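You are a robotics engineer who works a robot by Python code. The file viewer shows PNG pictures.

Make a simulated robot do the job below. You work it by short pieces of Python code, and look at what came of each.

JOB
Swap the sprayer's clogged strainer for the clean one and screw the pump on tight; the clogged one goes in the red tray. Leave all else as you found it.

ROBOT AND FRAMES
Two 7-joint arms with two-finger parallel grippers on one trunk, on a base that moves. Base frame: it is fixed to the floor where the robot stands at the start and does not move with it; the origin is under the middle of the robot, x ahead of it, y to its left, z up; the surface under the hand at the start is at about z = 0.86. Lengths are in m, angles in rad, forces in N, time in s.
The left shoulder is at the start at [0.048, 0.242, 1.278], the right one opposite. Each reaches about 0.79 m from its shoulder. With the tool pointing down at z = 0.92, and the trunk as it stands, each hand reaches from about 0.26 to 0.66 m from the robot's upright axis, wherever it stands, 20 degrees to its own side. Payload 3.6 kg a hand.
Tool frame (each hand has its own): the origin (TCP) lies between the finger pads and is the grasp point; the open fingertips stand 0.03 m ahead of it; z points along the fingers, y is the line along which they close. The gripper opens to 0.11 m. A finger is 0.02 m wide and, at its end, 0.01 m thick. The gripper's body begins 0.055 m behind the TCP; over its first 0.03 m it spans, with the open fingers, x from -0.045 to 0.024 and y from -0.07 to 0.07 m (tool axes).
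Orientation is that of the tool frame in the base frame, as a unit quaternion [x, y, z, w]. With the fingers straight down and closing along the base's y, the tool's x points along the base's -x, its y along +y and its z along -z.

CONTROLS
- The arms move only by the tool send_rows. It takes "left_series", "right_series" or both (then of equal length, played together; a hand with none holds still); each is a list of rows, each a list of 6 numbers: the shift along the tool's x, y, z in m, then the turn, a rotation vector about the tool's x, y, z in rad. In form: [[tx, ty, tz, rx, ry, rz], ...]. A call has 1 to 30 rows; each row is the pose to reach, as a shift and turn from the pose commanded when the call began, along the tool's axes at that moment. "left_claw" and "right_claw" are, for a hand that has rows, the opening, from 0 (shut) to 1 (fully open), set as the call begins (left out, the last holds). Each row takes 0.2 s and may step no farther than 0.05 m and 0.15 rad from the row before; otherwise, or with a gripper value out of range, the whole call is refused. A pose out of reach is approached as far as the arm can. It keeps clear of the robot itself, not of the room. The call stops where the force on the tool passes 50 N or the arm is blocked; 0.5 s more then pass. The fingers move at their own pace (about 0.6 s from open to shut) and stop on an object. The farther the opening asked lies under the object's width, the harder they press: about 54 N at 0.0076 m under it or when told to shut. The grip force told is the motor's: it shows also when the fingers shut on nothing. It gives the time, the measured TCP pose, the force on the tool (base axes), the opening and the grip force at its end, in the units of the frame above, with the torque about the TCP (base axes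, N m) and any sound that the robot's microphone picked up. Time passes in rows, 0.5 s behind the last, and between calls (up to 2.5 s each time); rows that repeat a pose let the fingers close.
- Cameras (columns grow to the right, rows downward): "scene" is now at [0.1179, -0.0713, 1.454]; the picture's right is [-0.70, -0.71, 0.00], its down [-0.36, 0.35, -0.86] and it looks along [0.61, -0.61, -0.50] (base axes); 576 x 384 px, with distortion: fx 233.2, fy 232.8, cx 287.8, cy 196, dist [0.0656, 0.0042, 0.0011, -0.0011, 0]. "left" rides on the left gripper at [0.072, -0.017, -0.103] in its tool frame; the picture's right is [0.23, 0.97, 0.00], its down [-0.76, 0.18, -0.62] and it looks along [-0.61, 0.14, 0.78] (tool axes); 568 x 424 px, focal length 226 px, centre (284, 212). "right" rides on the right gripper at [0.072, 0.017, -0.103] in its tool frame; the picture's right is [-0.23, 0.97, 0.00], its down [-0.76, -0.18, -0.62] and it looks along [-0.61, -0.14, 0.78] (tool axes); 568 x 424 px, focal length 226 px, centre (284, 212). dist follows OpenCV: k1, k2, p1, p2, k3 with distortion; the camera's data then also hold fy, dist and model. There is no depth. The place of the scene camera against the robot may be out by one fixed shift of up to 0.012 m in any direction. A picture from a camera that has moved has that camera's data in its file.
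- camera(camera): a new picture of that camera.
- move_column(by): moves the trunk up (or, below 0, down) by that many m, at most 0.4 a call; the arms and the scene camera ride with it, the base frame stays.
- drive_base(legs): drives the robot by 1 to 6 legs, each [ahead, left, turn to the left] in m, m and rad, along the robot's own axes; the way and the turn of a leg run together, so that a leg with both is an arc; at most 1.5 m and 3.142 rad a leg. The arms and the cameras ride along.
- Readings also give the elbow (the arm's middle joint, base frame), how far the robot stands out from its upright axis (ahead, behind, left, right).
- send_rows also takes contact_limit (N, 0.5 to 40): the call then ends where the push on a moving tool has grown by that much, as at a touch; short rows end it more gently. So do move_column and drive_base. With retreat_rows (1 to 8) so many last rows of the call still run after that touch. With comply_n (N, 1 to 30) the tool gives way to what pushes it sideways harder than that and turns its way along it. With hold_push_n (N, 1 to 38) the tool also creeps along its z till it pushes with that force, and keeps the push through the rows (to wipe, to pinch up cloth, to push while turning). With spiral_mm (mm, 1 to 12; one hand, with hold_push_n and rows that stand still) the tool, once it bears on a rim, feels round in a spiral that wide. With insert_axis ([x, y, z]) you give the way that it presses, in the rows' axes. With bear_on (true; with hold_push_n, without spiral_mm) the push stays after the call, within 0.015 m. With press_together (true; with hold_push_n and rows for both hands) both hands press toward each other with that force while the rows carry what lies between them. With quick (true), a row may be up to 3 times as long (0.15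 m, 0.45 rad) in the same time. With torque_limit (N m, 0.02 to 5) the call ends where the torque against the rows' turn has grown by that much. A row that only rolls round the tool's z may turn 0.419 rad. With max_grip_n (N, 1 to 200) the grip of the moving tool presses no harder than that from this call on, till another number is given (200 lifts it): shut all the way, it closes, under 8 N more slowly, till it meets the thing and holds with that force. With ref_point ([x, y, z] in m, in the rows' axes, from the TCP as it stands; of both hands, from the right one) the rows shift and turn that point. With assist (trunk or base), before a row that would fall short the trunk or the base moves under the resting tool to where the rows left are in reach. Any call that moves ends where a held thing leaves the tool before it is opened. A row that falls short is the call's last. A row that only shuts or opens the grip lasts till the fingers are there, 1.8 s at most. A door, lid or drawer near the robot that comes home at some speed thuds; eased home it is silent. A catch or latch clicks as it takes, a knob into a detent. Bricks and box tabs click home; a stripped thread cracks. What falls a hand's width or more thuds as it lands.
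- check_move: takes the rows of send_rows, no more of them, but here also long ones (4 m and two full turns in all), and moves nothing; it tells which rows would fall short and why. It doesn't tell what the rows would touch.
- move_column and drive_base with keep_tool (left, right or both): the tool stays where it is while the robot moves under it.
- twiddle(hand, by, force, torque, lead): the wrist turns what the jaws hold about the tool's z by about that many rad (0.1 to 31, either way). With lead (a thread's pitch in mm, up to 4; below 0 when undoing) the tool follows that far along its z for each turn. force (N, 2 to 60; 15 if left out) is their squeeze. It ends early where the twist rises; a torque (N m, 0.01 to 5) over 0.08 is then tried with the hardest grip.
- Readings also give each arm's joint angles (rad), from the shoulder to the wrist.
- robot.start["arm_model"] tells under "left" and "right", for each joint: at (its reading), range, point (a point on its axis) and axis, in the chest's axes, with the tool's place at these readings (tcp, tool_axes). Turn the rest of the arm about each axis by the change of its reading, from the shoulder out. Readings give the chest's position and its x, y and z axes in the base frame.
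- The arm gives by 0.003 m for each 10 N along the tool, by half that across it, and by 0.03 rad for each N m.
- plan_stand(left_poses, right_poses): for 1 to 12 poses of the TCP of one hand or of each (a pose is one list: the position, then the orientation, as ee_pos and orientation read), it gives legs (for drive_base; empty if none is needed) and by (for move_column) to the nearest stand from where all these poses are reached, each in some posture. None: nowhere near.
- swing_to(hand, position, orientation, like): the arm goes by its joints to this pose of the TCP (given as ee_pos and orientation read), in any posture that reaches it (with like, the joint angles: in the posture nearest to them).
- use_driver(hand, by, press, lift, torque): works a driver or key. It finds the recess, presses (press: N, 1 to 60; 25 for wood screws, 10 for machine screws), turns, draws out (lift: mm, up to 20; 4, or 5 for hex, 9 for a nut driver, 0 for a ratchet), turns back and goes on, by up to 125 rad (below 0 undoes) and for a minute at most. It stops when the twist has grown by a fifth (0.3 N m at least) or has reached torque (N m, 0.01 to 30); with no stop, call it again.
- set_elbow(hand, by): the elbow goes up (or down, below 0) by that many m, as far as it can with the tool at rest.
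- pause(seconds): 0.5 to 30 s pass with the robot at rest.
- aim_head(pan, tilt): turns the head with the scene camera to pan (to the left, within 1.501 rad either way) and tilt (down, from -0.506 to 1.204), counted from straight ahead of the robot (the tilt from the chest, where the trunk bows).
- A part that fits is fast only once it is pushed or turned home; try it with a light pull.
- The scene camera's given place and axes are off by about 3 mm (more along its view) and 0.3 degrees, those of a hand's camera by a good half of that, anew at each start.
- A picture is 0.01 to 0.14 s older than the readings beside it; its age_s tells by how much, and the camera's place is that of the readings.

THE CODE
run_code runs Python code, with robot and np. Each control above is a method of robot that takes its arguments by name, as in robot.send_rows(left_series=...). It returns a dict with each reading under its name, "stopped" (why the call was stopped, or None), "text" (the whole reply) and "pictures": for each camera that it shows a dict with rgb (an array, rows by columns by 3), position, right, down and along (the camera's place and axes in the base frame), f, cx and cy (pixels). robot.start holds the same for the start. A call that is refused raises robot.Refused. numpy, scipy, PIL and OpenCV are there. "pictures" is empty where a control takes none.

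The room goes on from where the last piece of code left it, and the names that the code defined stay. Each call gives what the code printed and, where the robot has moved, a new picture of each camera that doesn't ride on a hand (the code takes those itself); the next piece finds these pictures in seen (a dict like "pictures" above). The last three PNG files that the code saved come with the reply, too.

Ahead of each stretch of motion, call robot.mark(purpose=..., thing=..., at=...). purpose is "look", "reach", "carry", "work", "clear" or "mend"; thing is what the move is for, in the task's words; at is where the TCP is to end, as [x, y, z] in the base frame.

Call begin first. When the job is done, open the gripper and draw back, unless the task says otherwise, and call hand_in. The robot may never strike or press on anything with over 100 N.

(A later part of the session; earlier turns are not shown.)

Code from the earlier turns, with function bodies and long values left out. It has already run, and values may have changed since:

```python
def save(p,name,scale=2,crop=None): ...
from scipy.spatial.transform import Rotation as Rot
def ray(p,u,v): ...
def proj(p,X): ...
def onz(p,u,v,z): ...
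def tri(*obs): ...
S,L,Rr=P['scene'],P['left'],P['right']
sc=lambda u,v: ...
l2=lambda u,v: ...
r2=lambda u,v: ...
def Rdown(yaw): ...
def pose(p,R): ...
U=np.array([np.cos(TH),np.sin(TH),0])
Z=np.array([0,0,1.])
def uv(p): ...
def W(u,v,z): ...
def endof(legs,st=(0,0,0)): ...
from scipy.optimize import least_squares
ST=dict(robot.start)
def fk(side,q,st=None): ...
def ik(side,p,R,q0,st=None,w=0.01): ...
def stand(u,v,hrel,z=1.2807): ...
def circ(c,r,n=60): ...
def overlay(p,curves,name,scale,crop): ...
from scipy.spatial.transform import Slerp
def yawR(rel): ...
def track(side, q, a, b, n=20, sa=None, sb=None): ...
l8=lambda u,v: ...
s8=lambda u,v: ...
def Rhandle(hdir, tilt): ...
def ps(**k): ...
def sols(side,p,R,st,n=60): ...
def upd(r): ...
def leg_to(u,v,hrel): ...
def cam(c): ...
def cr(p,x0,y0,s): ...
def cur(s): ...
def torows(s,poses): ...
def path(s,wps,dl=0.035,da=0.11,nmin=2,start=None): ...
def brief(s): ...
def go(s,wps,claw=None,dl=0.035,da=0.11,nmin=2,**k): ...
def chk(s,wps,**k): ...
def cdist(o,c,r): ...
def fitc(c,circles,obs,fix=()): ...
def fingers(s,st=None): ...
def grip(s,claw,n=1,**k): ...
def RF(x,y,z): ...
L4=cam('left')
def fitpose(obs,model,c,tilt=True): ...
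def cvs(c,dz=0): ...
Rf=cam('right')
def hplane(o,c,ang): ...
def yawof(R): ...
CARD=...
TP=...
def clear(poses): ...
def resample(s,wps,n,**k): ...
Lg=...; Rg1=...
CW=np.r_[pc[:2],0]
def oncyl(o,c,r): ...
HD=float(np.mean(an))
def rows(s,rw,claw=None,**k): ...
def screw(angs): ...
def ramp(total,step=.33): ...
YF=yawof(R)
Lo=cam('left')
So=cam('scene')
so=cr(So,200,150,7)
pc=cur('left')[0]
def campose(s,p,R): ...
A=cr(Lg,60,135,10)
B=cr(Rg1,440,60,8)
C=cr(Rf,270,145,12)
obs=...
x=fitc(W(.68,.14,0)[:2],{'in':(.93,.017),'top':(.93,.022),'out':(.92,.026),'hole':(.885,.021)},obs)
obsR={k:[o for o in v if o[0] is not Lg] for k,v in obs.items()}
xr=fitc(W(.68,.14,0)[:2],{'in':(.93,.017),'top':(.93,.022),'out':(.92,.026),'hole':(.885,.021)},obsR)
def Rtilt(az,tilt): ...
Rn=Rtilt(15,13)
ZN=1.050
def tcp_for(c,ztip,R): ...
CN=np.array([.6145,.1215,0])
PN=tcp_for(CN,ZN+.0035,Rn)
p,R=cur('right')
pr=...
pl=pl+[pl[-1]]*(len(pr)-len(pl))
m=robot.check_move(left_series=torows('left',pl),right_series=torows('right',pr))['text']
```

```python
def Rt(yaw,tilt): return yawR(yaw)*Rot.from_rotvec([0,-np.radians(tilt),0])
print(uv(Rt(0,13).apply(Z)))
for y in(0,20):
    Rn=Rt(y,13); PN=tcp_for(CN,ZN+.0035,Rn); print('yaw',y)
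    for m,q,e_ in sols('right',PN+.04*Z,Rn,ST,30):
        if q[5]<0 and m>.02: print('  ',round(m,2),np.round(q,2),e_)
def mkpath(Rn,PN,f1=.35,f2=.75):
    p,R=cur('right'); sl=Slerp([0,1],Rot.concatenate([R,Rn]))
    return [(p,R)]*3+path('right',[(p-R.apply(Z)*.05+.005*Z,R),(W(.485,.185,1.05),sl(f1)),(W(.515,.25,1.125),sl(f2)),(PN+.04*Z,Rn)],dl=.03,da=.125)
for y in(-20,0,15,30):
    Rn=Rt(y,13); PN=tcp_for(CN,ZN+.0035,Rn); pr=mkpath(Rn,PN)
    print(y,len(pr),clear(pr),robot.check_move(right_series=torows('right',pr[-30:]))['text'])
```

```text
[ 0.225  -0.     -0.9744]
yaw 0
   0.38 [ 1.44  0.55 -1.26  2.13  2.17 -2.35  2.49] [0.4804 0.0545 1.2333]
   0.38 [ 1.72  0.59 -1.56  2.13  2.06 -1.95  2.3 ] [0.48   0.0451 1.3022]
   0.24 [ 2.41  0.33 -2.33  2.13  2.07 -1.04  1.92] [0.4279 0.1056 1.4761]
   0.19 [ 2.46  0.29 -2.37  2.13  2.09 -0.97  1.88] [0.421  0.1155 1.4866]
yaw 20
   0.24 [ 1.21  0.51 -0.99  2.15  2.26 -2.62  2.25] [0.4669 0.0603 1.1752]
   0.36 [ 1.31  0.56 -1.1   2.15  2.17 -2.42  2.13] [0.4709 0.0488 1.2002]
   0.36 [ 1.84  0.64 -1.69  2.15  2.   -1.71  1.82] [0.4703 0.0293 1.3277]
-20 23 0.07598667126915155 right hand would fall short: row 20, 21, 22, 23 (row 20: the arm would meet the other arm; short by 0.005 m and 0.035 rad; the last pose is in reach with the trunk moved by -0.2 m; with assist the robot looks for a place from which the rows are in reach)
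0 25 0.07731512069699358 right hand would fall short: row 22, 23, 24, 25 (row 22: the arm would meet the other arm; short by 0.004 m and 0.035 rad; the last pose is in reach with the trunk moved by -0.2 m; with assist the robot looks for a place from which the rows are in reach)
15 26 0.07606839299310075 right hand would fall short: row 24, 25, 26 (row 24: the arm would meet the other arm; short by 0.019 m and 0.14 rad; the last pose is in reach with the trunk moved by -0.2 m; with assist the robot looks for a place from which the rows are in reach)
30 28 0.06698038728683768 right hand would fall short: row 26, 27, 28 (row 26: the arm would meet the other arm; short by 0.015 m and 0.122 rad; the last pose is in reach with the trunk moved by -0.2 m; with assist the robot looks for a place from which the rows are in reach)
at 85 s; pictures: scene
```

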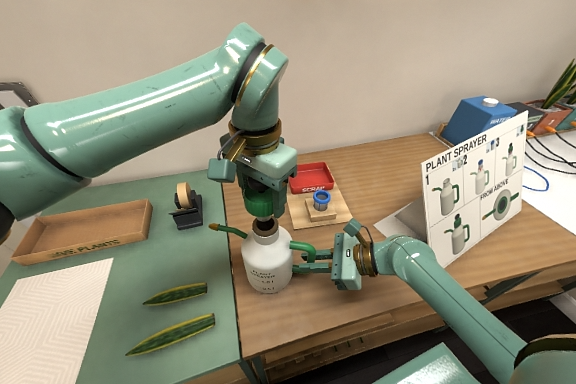

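```python
def bottlepts(c,hd):
    h=Rhandle(hd,0)[1]; P_=[circ([c[0],c[1],z],r,24) for z,r in[(.9,.059),(.95,.059),(.985,.059),(1.005,.043),(1.025,.027),(1.045,.027),(1.062,.026)]]
    P_.append(np.array([c+h*r+z*Z for r,z in[(.06,1.008),(.08,1.008),(.1,1.003),(.11,.985),(.11,.96),(.11,.94),(.11,.92),(-.06,1.025),(-.08,1.04),(-.1,1.042),(-.13,1.045)]]))
    return np.vstack(P_)
def toolpts(op): return np.vstack([TP,[[x,s*(op/2+d),z] for x in(-.01,.01) for s in(-1,1) for d in(0,.012) for z in(.03,0,-.03)]])
def clearb(poses,op):
    Bp=bottlepts(CN,HD); return np.round([np.min(np.linalg.norm((p+R.apply(toolpts(op)))[:,None]-Bp[None],axis=2)) for p,R in poses],3)
Rn=Rt(-8,13); PN=tcp_for(CN,ZN+.0035,Rn); pr=mkpath(Rn,PN); PR_UP=pr
pl=path('left',[(W(.535,.35,1.16),yawR(YF)),(W(.62,.54,1.15),yawR(YF))]); pl=pl+[pl[-1]]*(len(pr)-len(pl))
m=robot.check_move(left_series=torows('left',pl),right_series=torows('right',pr))['text']; cb=clearb(pr,.075); print(len(pr),m,clear(pr),cb)
if ('every row' in m or ('other arm' in m and 'left hand would' not in m)) and cb.min()>.02:
    robot.mark(purpose='reach',thing='clogged strainer',at=[float(x) for x in PN])
    upd(robot.send_rows(left_series=torows('left',pl),right_series=torows('right',pr),right_claw=0.68)); brief('left'); brief('right')
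    Rp=cam('right'); Lp=cam('left'); save(Rp,'r.png',4,(150,60,420,280)); save(Lp,'l.png',5,(0,90,220,280))
```

```text
24 every row is in reach 0.07680562182870126 [0.025 0.025 0.025 0.035 0.036 0.035 0.035 0.037 0.041 0.045 0.051 0.055
 0.059 0.064 0.064 0.058 0.054 0.051 0.046 0.041 0.04  0.036 0.031 0.031]
left t 90.1 stop None | p [0.7721 0.2806 1.1466] uv [0.6193 0.5397 1.1466] z [-0.004 -0.002 -1.   ] F [-0.1, 0.1, -1.0] T [-0.04, 0.0, -0.02] open 0.0622 54.1 
   q [1.663, 0.314, -1.405, 1.353, -2.344, 2.161, 2.391] elbow [0.4268 0.744  1.2879] chest [0.2721, 0.3186, 1.2816]
right t 90.1 stop None | p [0.6086 0.1265 1.1214] uv [0.5223 0.3371 1.1214] z [ 0.1968 -0.1123 -0.974 ] F [-0.3, -0.2, -0.7] T [-0.04, -0.03, 0.03] open 0.0742 0.2 
   q [1.496, 0.538, -1.316, 2.121, 2.189, -2.337, 2.635] elbow [0.4845 0.0604 1.2431] chest [0.2721, 0.3186, 1.2816]
at 90 s; pictures: scene, r.png, l.png
```

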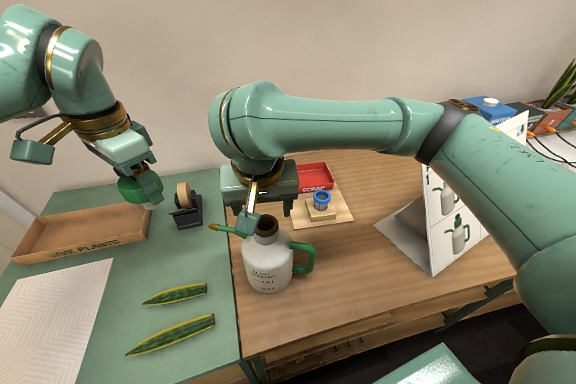

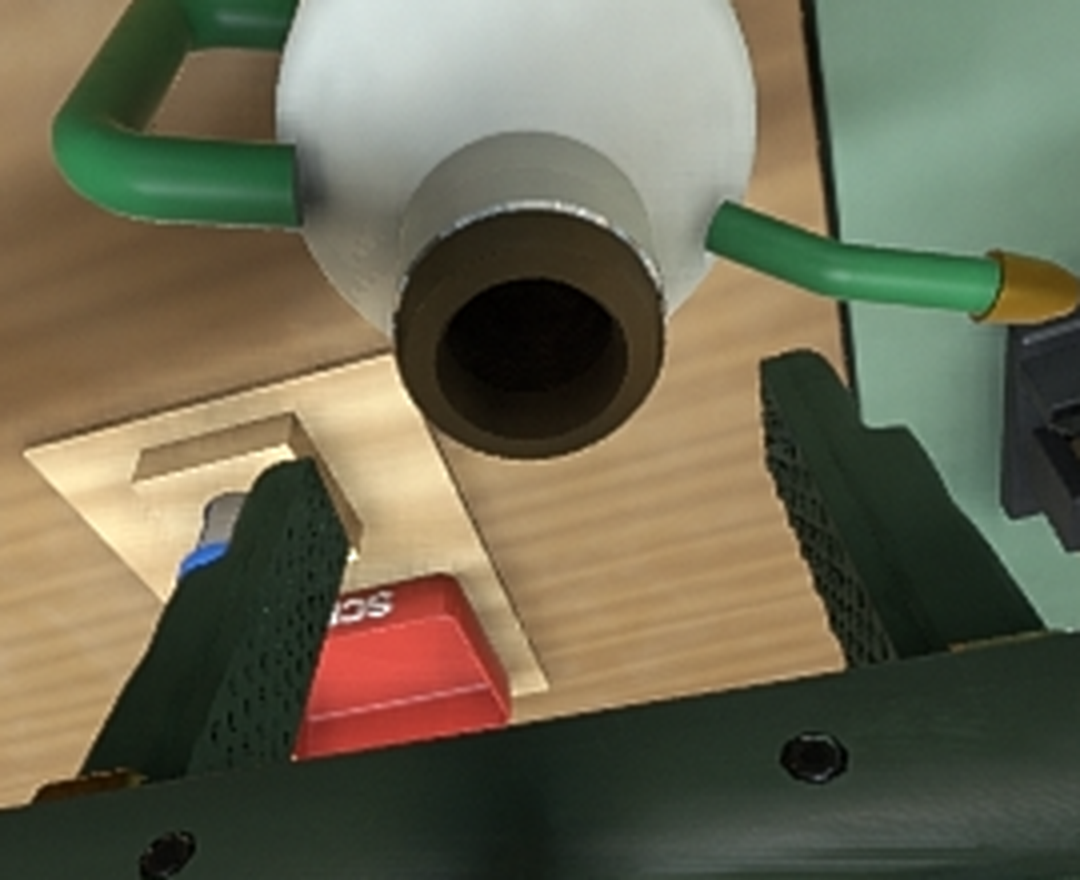

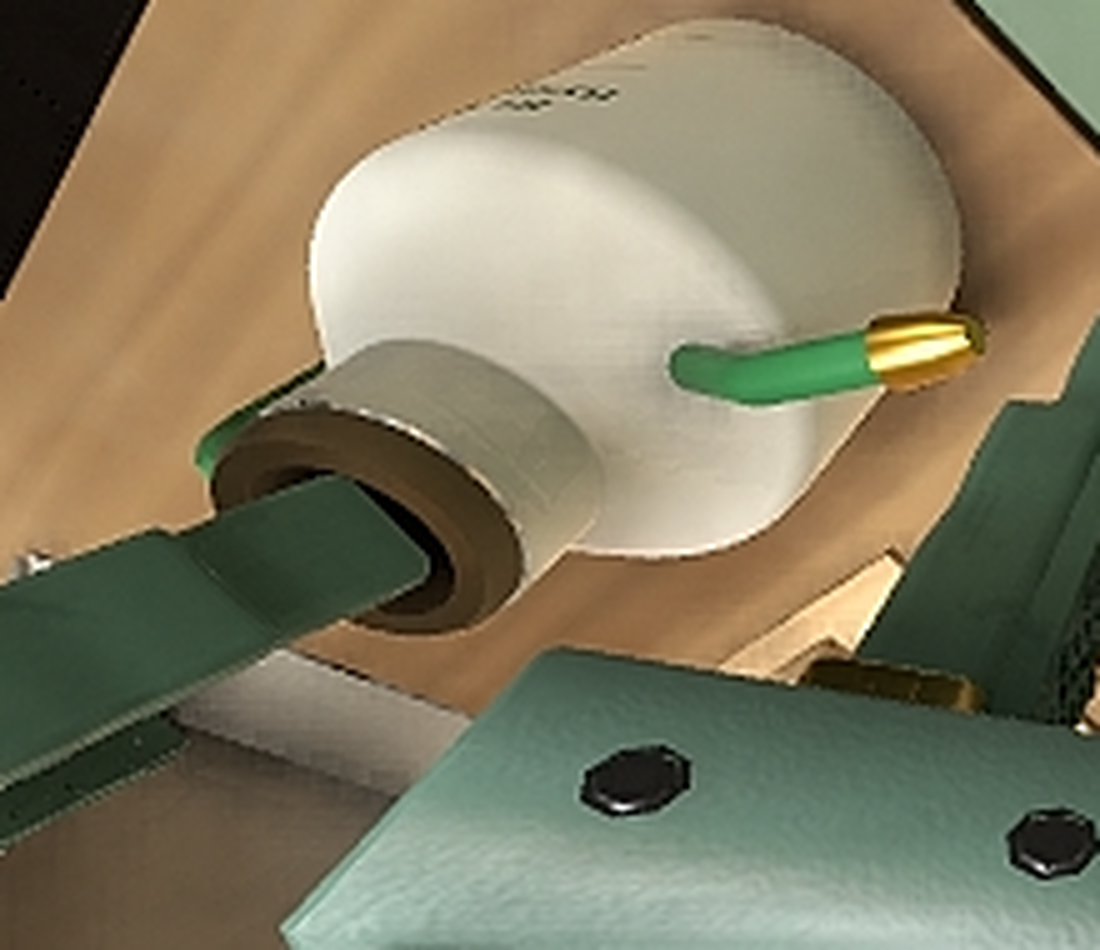

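```python
def toolcam(p,s):
    P_=robot.start; R=Rot.from_quat(P_[s+'_orientation']).inv(); sg=1 if s=='right' else -1
    return {'position':np.array([.072,.017*sg,-.103]),'right':np.array([-.228*sg,.9737,0]),'down':np.array([-.762,-.1784*sg,-.6223]),'along':np.array([-.606,-.142*sg,.7827]),'f':226.5,'cx':284.,'cy':212.}
TC={'left':toolcam(L,'left'),'right':toolcam(Rr,'right')}
q4=lambda u,v:np.array([110+(u+.5)/4-.5,120+(v+.5)/4-.5]); q2=lambda u,v:np.array([(u+.5)/2-.5,(v+.5)/2-.5])
FE={'left':[q4(352,95),q4(353,207),q4(1028,247),q4(984,339),q2(254,492),q2(421,517),q2(767,568),q2(889,587)],
    'right':[q4(376,239),q4(421,323),q4(1033,96),q4(1034,201),q2(268,565),q2(383,548),q2(707,498),q2(861,475)]}
def f(x):
    zt,w,xb,zb,y1,y2,hw=x[6:]; pts=np.array([[hw,-w,zt],[-hw,-w,zt],[hw,w,zt],[-hw,w,zt],[xb,-y1,zb],[xb,-y2,zb],[xb,y2,zb],[xb,y1,zb]]); r=[]
    for s,d in(('left',x[:3]),('right',x[3:6])): r+=list((proj(TC[s],pts-d)-np.array(FE[s])).ravel()/.6)
    return np.r_[r,x[:6]/.0015,(zt-.03)/.001,(w-.055)/.0005,(hw-.01)/.0005]
r=least_squares(f,np.r_[np.zeros(6),.03,.055,.024,-.065,.045,.02,.01],x_scale=.001); print(r.x*1000,np.sqrt(np.mean(r.fun**2)))
DC={'left':r.x[:3],'right':r.x[3:6]}
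def fix(p,s):
    M=np.stack([p[k] for k in('right','down','along')],1)@np.stack([TC[s][k] for k in('right','down','along')],0)
    o=dict(p); o['position']=p['position']+M@DC[s]; return o
for fx in(False,True):
    A=cr(fix(Rp,'right') if fx else Rp,150,60,4); B=cr(fix(Lp,'left') if fx else Lp,0,90,5); C=cr(fix(Lo,'left') if fx else Lo,150,40,4)
    obs={'in':[A(437,360),A(470,297),A(530,278),A(595,297),A(628,355),A(597,417),A(530,440),A(465,417),B(300,467),B(454,565),B(435,597),C(538,336)],
    'top':[A(530,459),A(450,437),A(615,430),B(420,634),B(370,627)],
    'nt':[A(530,201),A(440,228),A(620,230),A(660,290),B(300,398),B(400,417),B(470,468),B(518,535),C(540,272),C(470,293),C(610,293)],
    'nb':[A(530,131),A(450,155),A(605,156),B(420,338),B(510,365),B(580,430),B(604,485),C(540,240),C(470,263),C(605,262)],
    'sh':[A(277,110),A(755,120),A(340,300),A(700,280),B(310,260),B(345,175),B(680,557),B(780,520)]}
    x=fitc(CN[:2],{'in':(1.062,.019),'top':(1.062,.025),'nt':(1.05,.027),'nb':(1.025,.027),'sh':(.985,.058)},obs)
overlay(fix(Lp,'left'),fingers('right'),'l.png',5,(0,90,220,280))
```

```text
[  0.2033   0.3787   2.256    1.5278  -0.2103  -2.2789  30.0102  54.8339
  22.7056 -61.9712  45.1665  24.8181   9.4281] 0.7182039187892872
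c [0.6143 0.1227] {'in': array([1.064 , 0.0175]), 'top': array([1.0593, 0.0265]), 'nt': array([1.0522, 0.0255]), 'nb': array([1.0236, 0.0253]), 'sh': array([0.9896, 0.056 ])} rms 0.93
c [0.6143 0.1223] {'in': array([1.0629, 0.0179]), 'top': array([1.0527, 0.0312]), 'nt': array([1.0497, 0.0259]), 'nb': array([1.021 , 0.0257]), 'sh': array([0.986 , 0.0569])} rms 1.04
at 90 s; pictures: l.png
```

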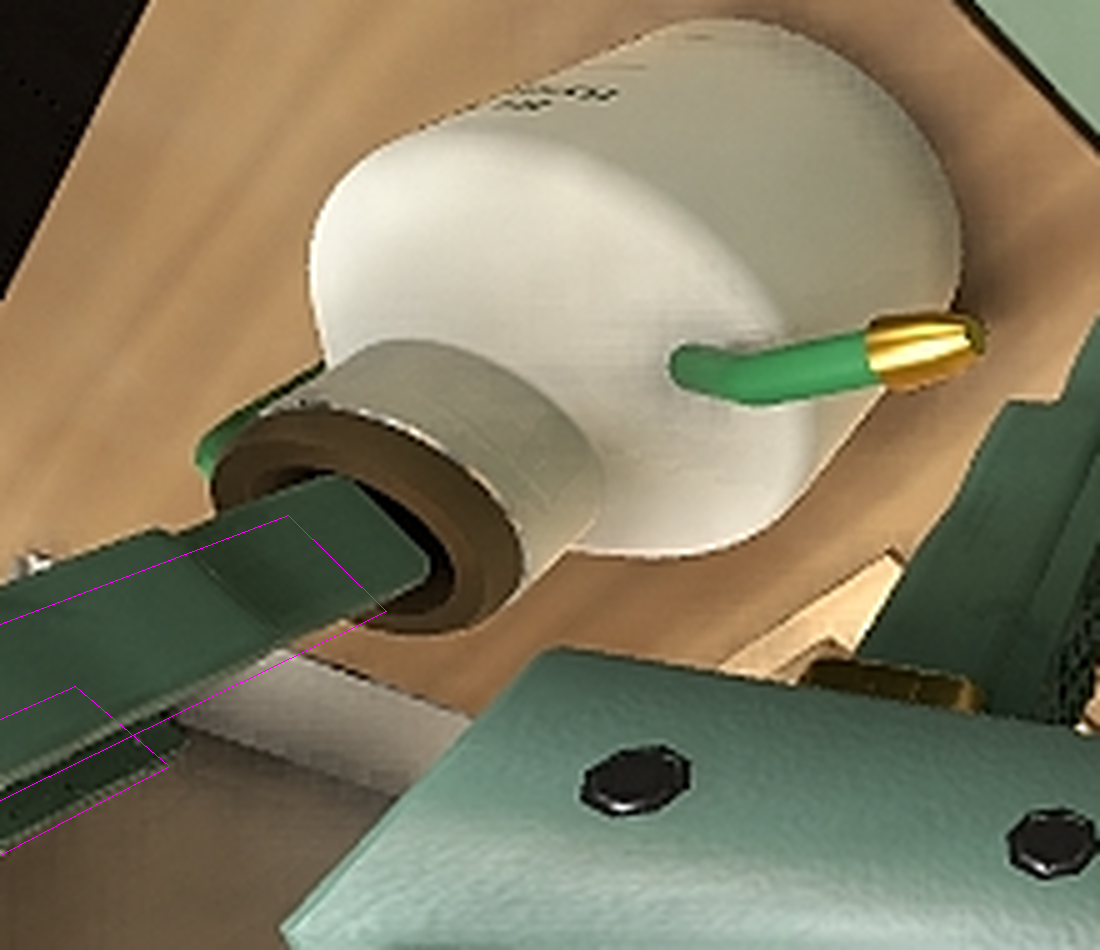

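```python
CN=np.array([.6143,.1224,0]); PN=tcp_for(CN,1.0545,Rn)
robot.mark(purpose='reach',thing='clogged strainer',at=[float(x) for x in PN])
go('right',[(PN,Rn)],claw=0.57,dl=.014)
Rq=fix(cam('right'),'right'); Lq=fix(cam('left'),'left')
ncv=[circ([*CN[:2],z],r) for z,r in[(1.063,.0178),(1.063,.0245),(1.0505,.0258),(1.022,.0257)]]
overlay(Rq,ncv+fingers('right'),'r.png',6,(180,90,390,240)); overlay(Lq,ncv+fingers('right'),'l.png',8,(0,140,140,250))
```

```text
right t 91.9 stop None | p [0.6075 0.1245 1.083 ] uv [0.5219 0.3349 1.083 ] z [ 0.2007 -0.1051 -0.974 ] F [0.0, 0.5, 0.0] T [-0.01, 0.02, -0.03] open 0.0625 0.0 
   q [1.379, 0.55, -1.319, 2.129, 2.04, -2.299, 2.585] elbow [0.4761 0.0567 1.2115] chest [0.2721, 0.3188, 1.2816]
{"right joints allow a turn about the tool's z of": [0.524, -5.934]}
at 92 s; pictures: scene, r.png, l.png
```

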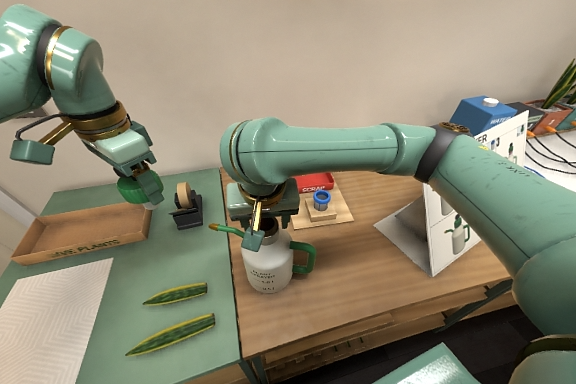

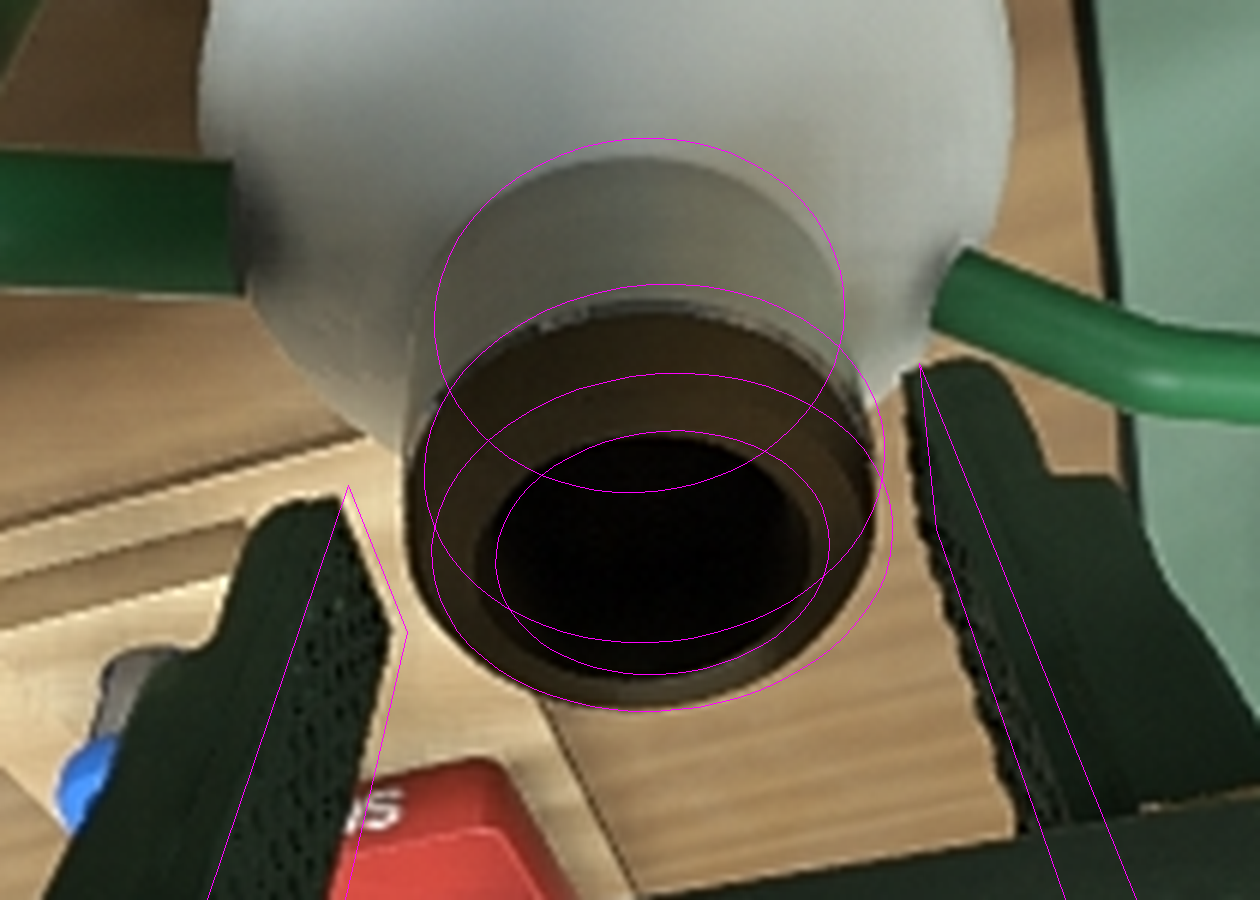

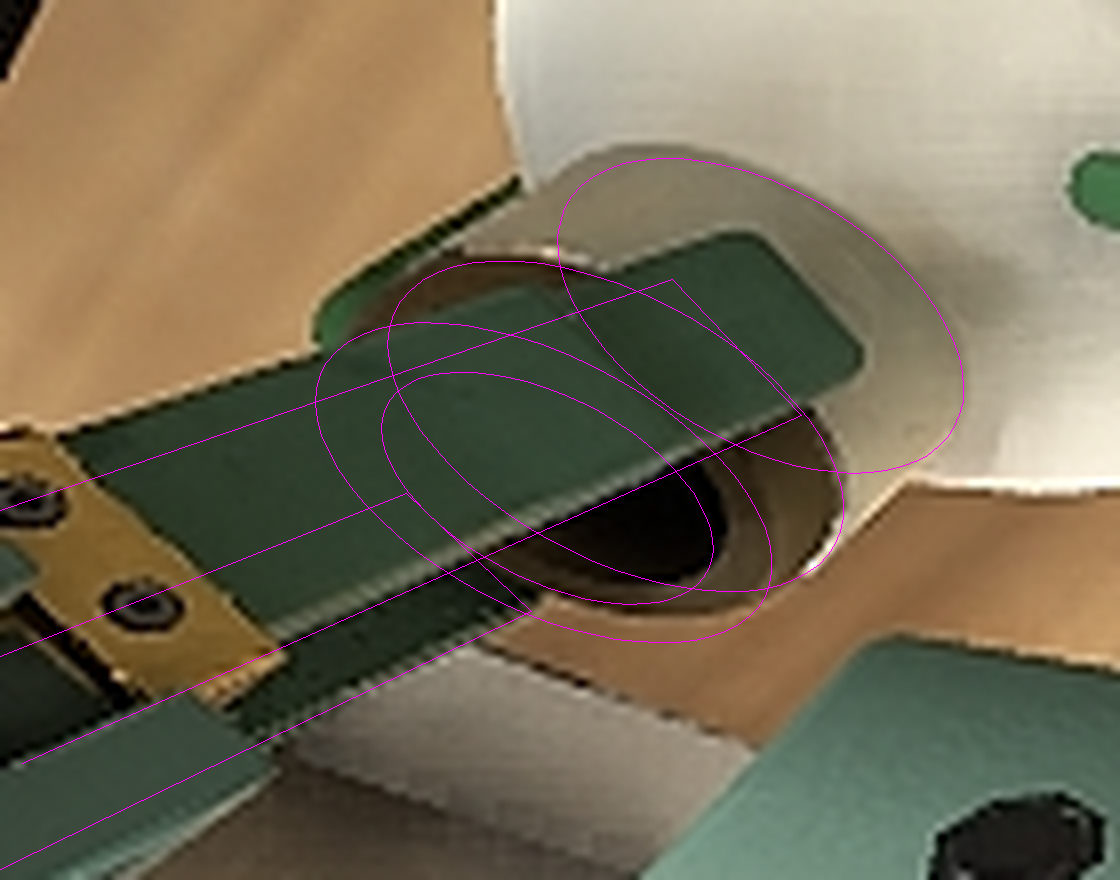

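```python
grip('right',0.0,max_grip_n=18); GN=cur('right'); Rq2=fix(cam('right'),'right'); Lq2=fix(cam('left'),'left')
TRAYC=W(.808,.13,0)
robot.mark(purpose='carry',thing='clogged strainer',at=[float(x) for x in tcp_for(TRAYC,.927,Rn)])
p,R=GN
go('right',[(p+.014*Z,R)],dl=.005)
Rq3=fix(cam('right'),'right'); Lq3=fix(cam('left'),'left')
save(np.hstack([x['rgb'][90:240,200:370] for x in(Rq2,Rq3)]),'r.png',4); save(np.hstack([x['rgb'][130:260,0:140] for x in(Lq2,Lq3)]),'l.png',5)
```

```text
right t 93.0 stop None | p [0.6077 0.1245 1.0828] uv [0.5221 0.3349 1.0828] z [ 0.1897 -0.1002 -0.9767] F [-0.3, 0.6, 0.2] T [0.02, 0.02, -0.02] open 0.0525 15.4 
   q [1.379, 0.552, -1.318, 2.124, 2.047, -2.293, 2.578] elbow [0.4761 0.0567 1.2115] chest [0.2723, 0.3187, 1.2816]
{'left_mean force': [0.02, 0.02, -1.02], 'right_mean force': [-0.01, -0.04, 0.16], "right joints allow a turn about the tool's z of": [0.524, -5.934]}
right t 94.1 stop None | p [0.6091 0.1266 1.097 ] uv [0.5227 0.3374 1.097 ] z [ 0.1916 -0.1007 -0.9763] F [0.8, 0.3, -2.1] T [0.03, 0.02, -0.02] open 0.0525 15.7 
   q [1.414, 0.543, -1.309, 2.122, 2.1, -2.314, 2.601] elbow [0.4799 0.057  1.2218] chest [0.2723, 0.3188, 1.2818]
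{"right joints allow a turn about the tool's z of": [0.524, -5.934]}
at 94 s; pictures: scene, r.png, l.png
```

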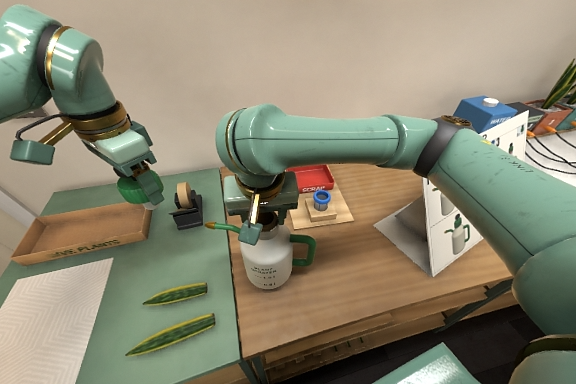

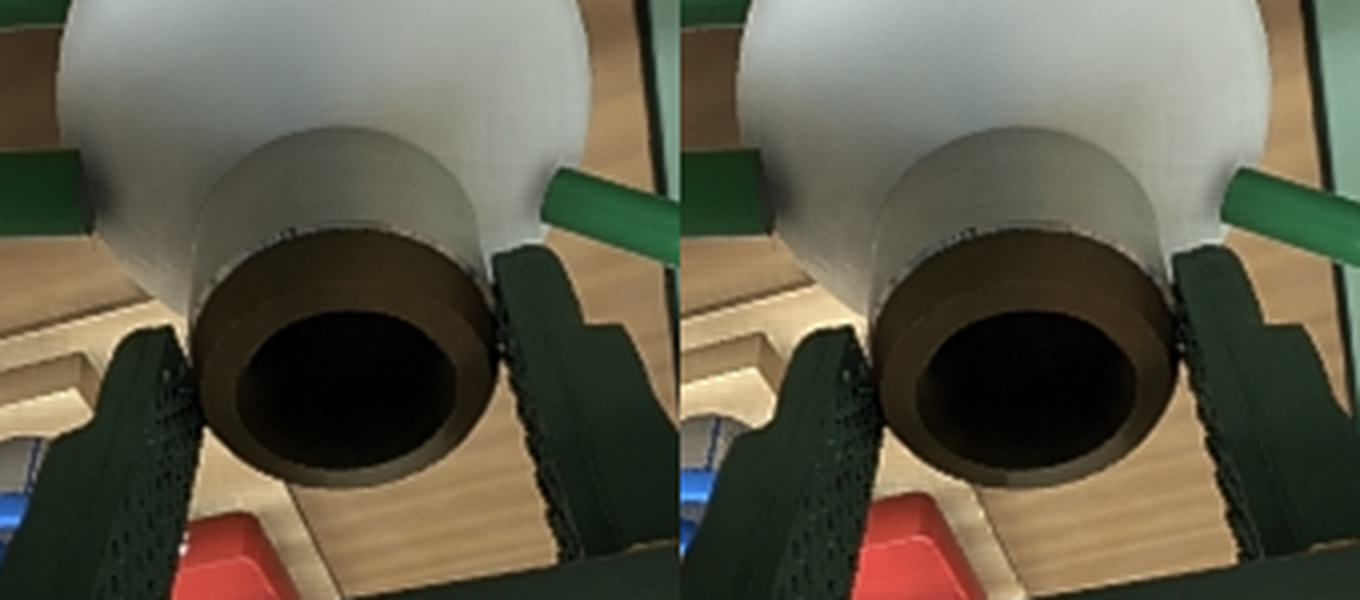

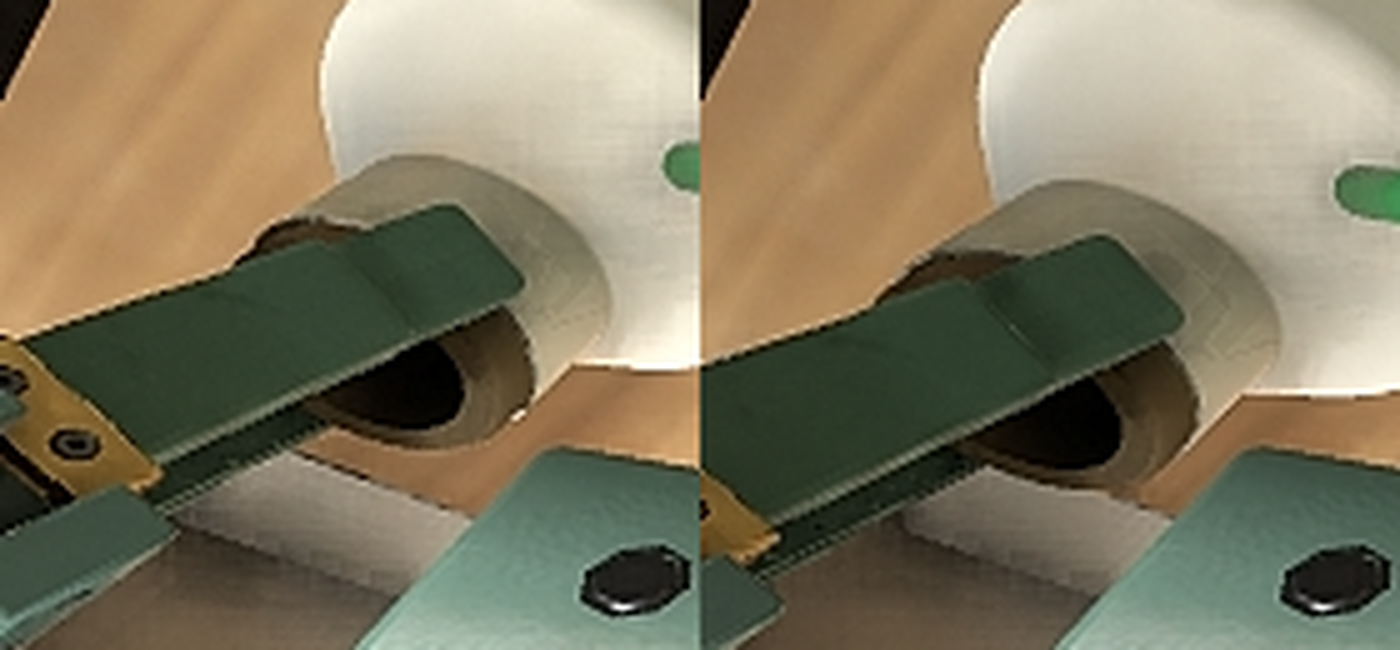

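```python
robot.mark(purpose='mend',thing='clogged strainer',at=[float(x) for x in GN[0]+.0035*Z])
go('right',[(GN[0]-.0005*Z,GN[1])],dl=.005)
p,R=cur('right')
grip('right',0.56)
d=R.inv().apply(Z*(GN[0][2]+.0035-p[2])); rows('right',[[*d,0,0,0]])
Rq4=fix(cam('right'),'right'); Lq4=fix(cam('left'),'left')
grip('right',0.0,max_grip_n=18); GN2=cur('right')
Rq5=fix(cam('right'),'right'); Lq5=fix(cam('left'),'left')
gam=lambda a_:(255*(a_/255.)**.6).astype(np.uint8)
save(gam(np.hstack([x['rgb'][90:240,200:370] for x in(Rq4,Rq5)])),'r.png',4); save(gam(np.hstack([x['rgb'][130:260,0:140] for x in(Lq4,Lq5)])),'l.png',5)
```

```text
right t 95.2 stop None | p [0.6082 0.1216 1.082 ] uv [0.5236 0.3324 1.082 ] z [ 0.1941 -0.099  -0.976 ] F [0.7, -0.6, -0.6] T [0.03, -0.03, 0.0] open 0.0525 15.6 
   q [1.37, 0.559, -1.309, 2.133, 2.046, -2.3, 2.578] elbow [0.4738 0.0505 1.2108] chest [0.2722, 0.3188, 1.2818]
{"right joints allow a turn about the tool's z of": [0.524, -5.934]}
right t 95.7 stop None | p [0.6069 0.1218 1.0823] uv [0.5224 0.3321 1.0823] z [ 0.1941 -0.099  -0.976 ] F [0.2, 0.9, -0.7] T [0.0, 0.01, -0.03] open 0.0616 0.2 
   q [1.368, 0.559, -1.311, 2.133, 2.044, -2.3, 2.58] elbow [0.4779 0.0538 1.2106] chest [0.2721, 0.3188, 1.2818]
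{'left_mean force': [0.12, 0.15, -0.73], 'right_mean force': [0.16, 0.07, -0.14], "right joints allow a turn about the tool's z of": [0.524, -5.934]}
right t 96.2 stop None | p [0.6063 0.1236 1.087 ] uv [0.5212 0.3336 1.087 ] z [ 0.1941 -0.099  -0.976 ] F [-0.1, -0.5, -0.6] T [0.01, -0.03, -0.01] open 0.0616 0.1 
   q [1.386, 0.557, -1.314, 2.133, 2.061, -2.3, 2.585] elbow [0.4768 0.0565 1.2183] chest [0.2721, 0.3189, 1.2818]
{"right joints allow a turn about the tool's z of": [0.524, -5.934]}
right t 97.4 stop None | p [0.6063 0.1235 1.0871] uv [0.5212 0.3335 1.0871] z [ 0.1916 -0.1007 -0.9763] F [1.2, -0.1, 2.0] T [0.0, -0.01, -0.01] open 0.0501 14.0 
   q [1.388, 0.557, -1.314, 2.133, 2.063, -2.299, 2.585] elbow [0.4768 0.0565 1.2183] chest [0.2722, 0.3188, 1.2818]
{'left_mean force': [0.08, 0.21, -0.7], 'right_mean force': [0.08, 0.17, 0.17], "right joints allow a turn about the tool's z of": [0.524, -5.934]}
at 97 s; pictures: scene, r.png, l.png
```

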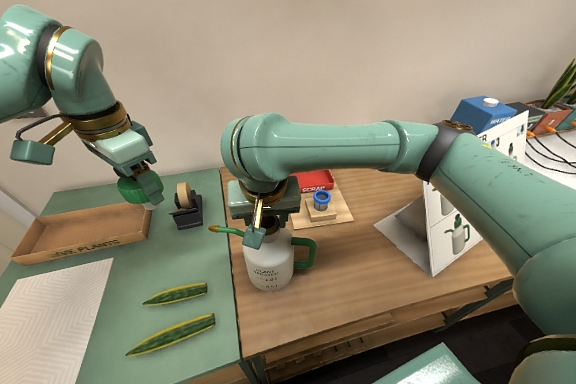

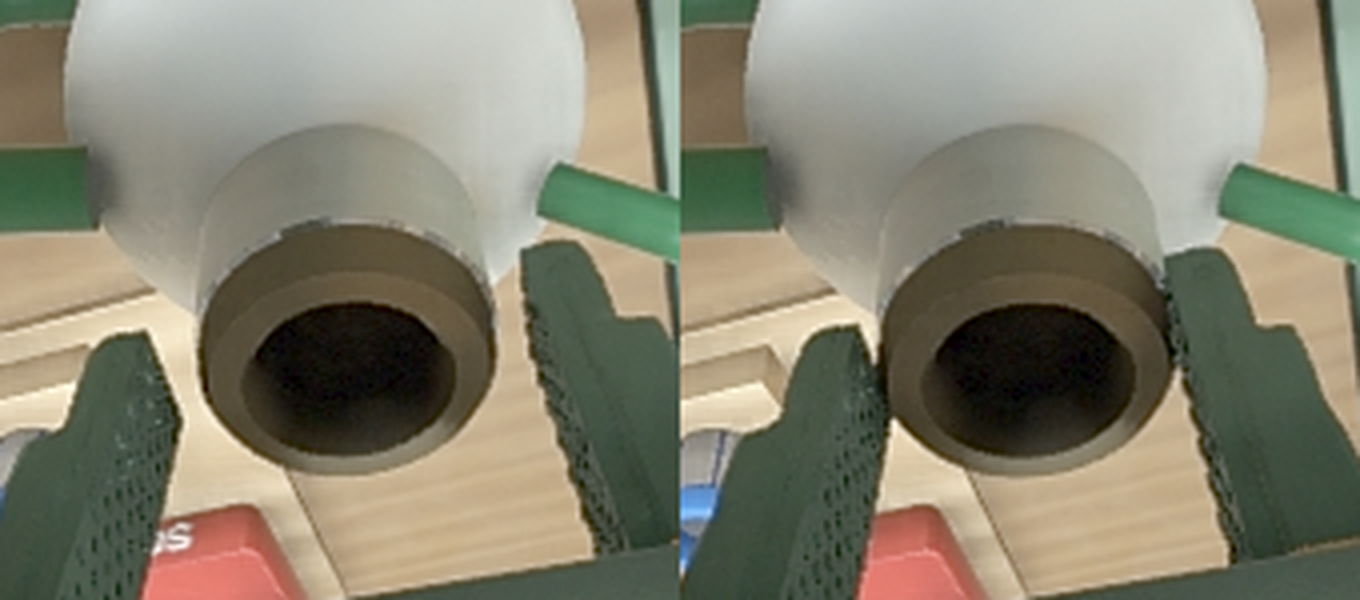

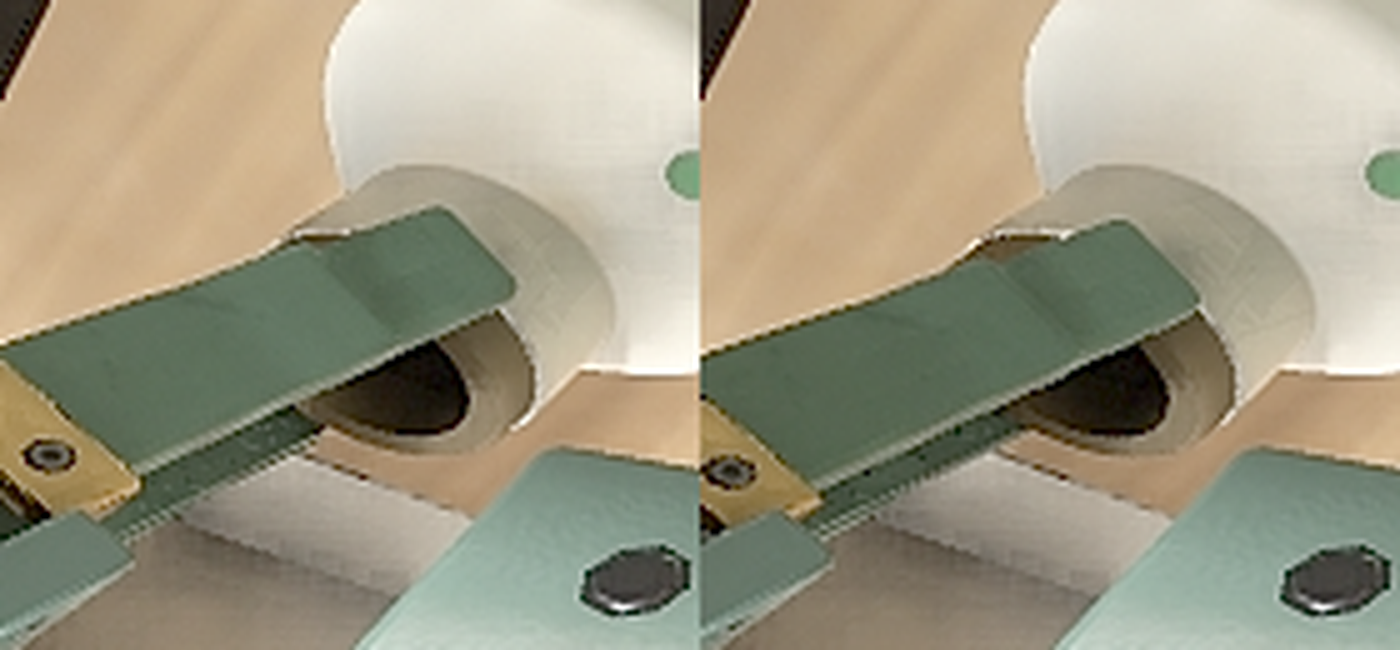

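```python
def up(s,dz,step,R=None,**k):
    R=R or cur(s)[1]; return rows(s,[[*R.inv().apply(Z*d),0,0,0] for d in ramp(dz,step)],**k)
robot.mark(purpose='carry',thing='clogged strainer',at=[float(x) for x in tcp_for(TRAYC,.93,Rn)])
up('right',.015,.006,Rn)
Rq6=fix(cam('right'),'right'); Lq6=fix(cam('left'),'left')
diff=np.abs(Lq6['rgb'][95:170,140:200].astype(float)-Lq5['rgb'][95:170,140:200]).mean(); print(diff,np.abs(Lq2['rgb'][95:170,140:200].astype(float)-Lq3['rgb'][95:170,140:200]).mean())
if diff<7 and ST['right_opening']>.048:
    up('right',.06,.012,Rn)
Rq7=fix(cam('right'),'right'); Lq7=fix(cam('left'),'left')
save(gam(np.hstack([x['rgb'][70:240,200:370] for x in(Rq6,Rq7)])),'r.png',4); save(gam(np.hstack([x['rgb'][90:290,0:200] for x in(Lq6,Lq7)])),'l.png',3.5)
```

```text
right t 98.5 stop None | p [0.6074 0.1235 1.1012] uv [0.5222 0.3339 1.1012] z [ 0.1921 -0.0987 -0.9764] F [0.9, -1.0, 0.0] T [0.03, 0.0, -0.04] open 0.0501 14.2 
   q [1.422, 0.553, -1.304, 2.131, 2.121, -2.321, 2.606] elbow [0.4784 0.0595 1.2256] chest [0.2719, 0.3189, 1.2821]
{"right joints allow a turn about the tool's z of": [0.524, -5.934]}
13.001111111111111 24.652592592592594
at 99 s; pictures: scene, r.png, l.png
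```

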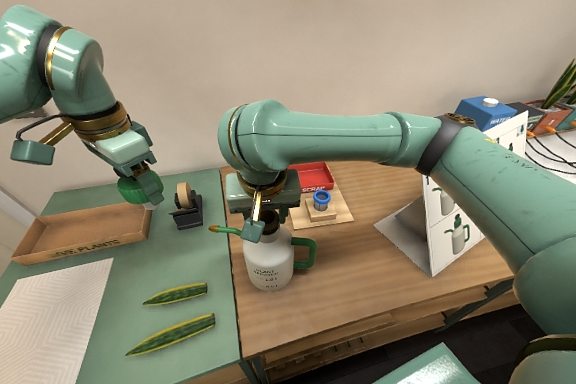

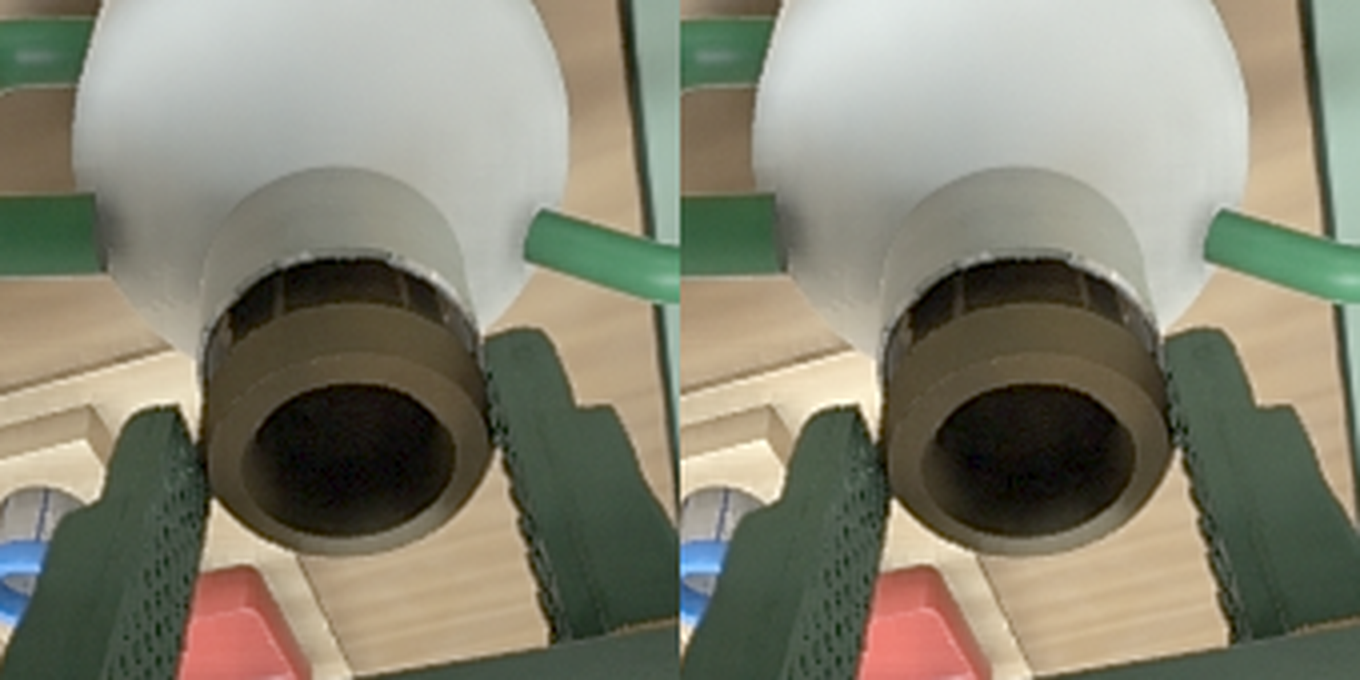

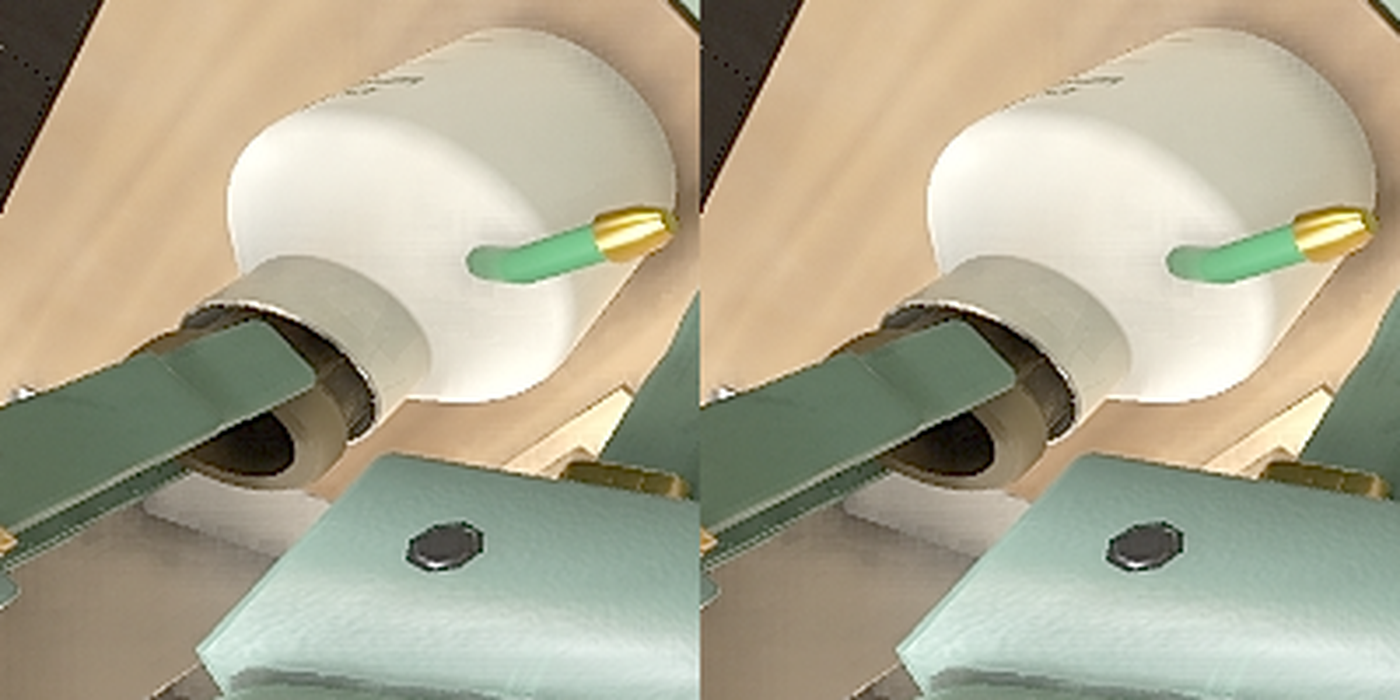

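```python
def armclear():
    pts=fk('right',ST['right_joint angles'])[2]; seg=np.vstack([np.linspace(pts[1],pts[3],20),np.linspace(pts[3],pts[5],20)])
    return round(float(np.min(np.linalg.norm(seg[:,None]-CARD[None],axis=2))),3)
up('right',.058,.014,Rn)
Rq7=fix(cam('right'),'right'); Lq7=fix(cam('left'),'left'); Sq7=cam('scene')
save(gam(Rq7['rgb'][40:240,170:400]),'r.png',4); save(gam(Lq7['rgb'][90:320,0:200]),'l.png',4)
Rtr=Rt(-3,13); PT=tcp_for(TRAYC,.932,Rtr)
chk('right',[(W(.62,.26,1.15),Rt(-6,13)),(PT+.07*Z-.01*U,Rtr),(PT-.004*Z,Rtr)])
```

```text
right t 100.1 stop None | p [0.6071 0.123  1.1594] uv [0.5221 0.3333 1.1594] z [ 0.1921 -0.0987 -0.9764] F [-0.7, 0.4, 0.5] T [0.0, -0.03, -0.02] open 0.0501 14.1 
   q [1.642, 0.559, -1.342, 2.107, 2.29, -2.276, 2.599] elbow [0.4829 0.0531 1.2875] chest [0.2721, 0.3193, 1.2821]
{"right joints allow a turn about the tool's z of": [1.396, -5.934]}
14 every row is in reach
at 100 s; pictures: scene, r.png, l.png
```

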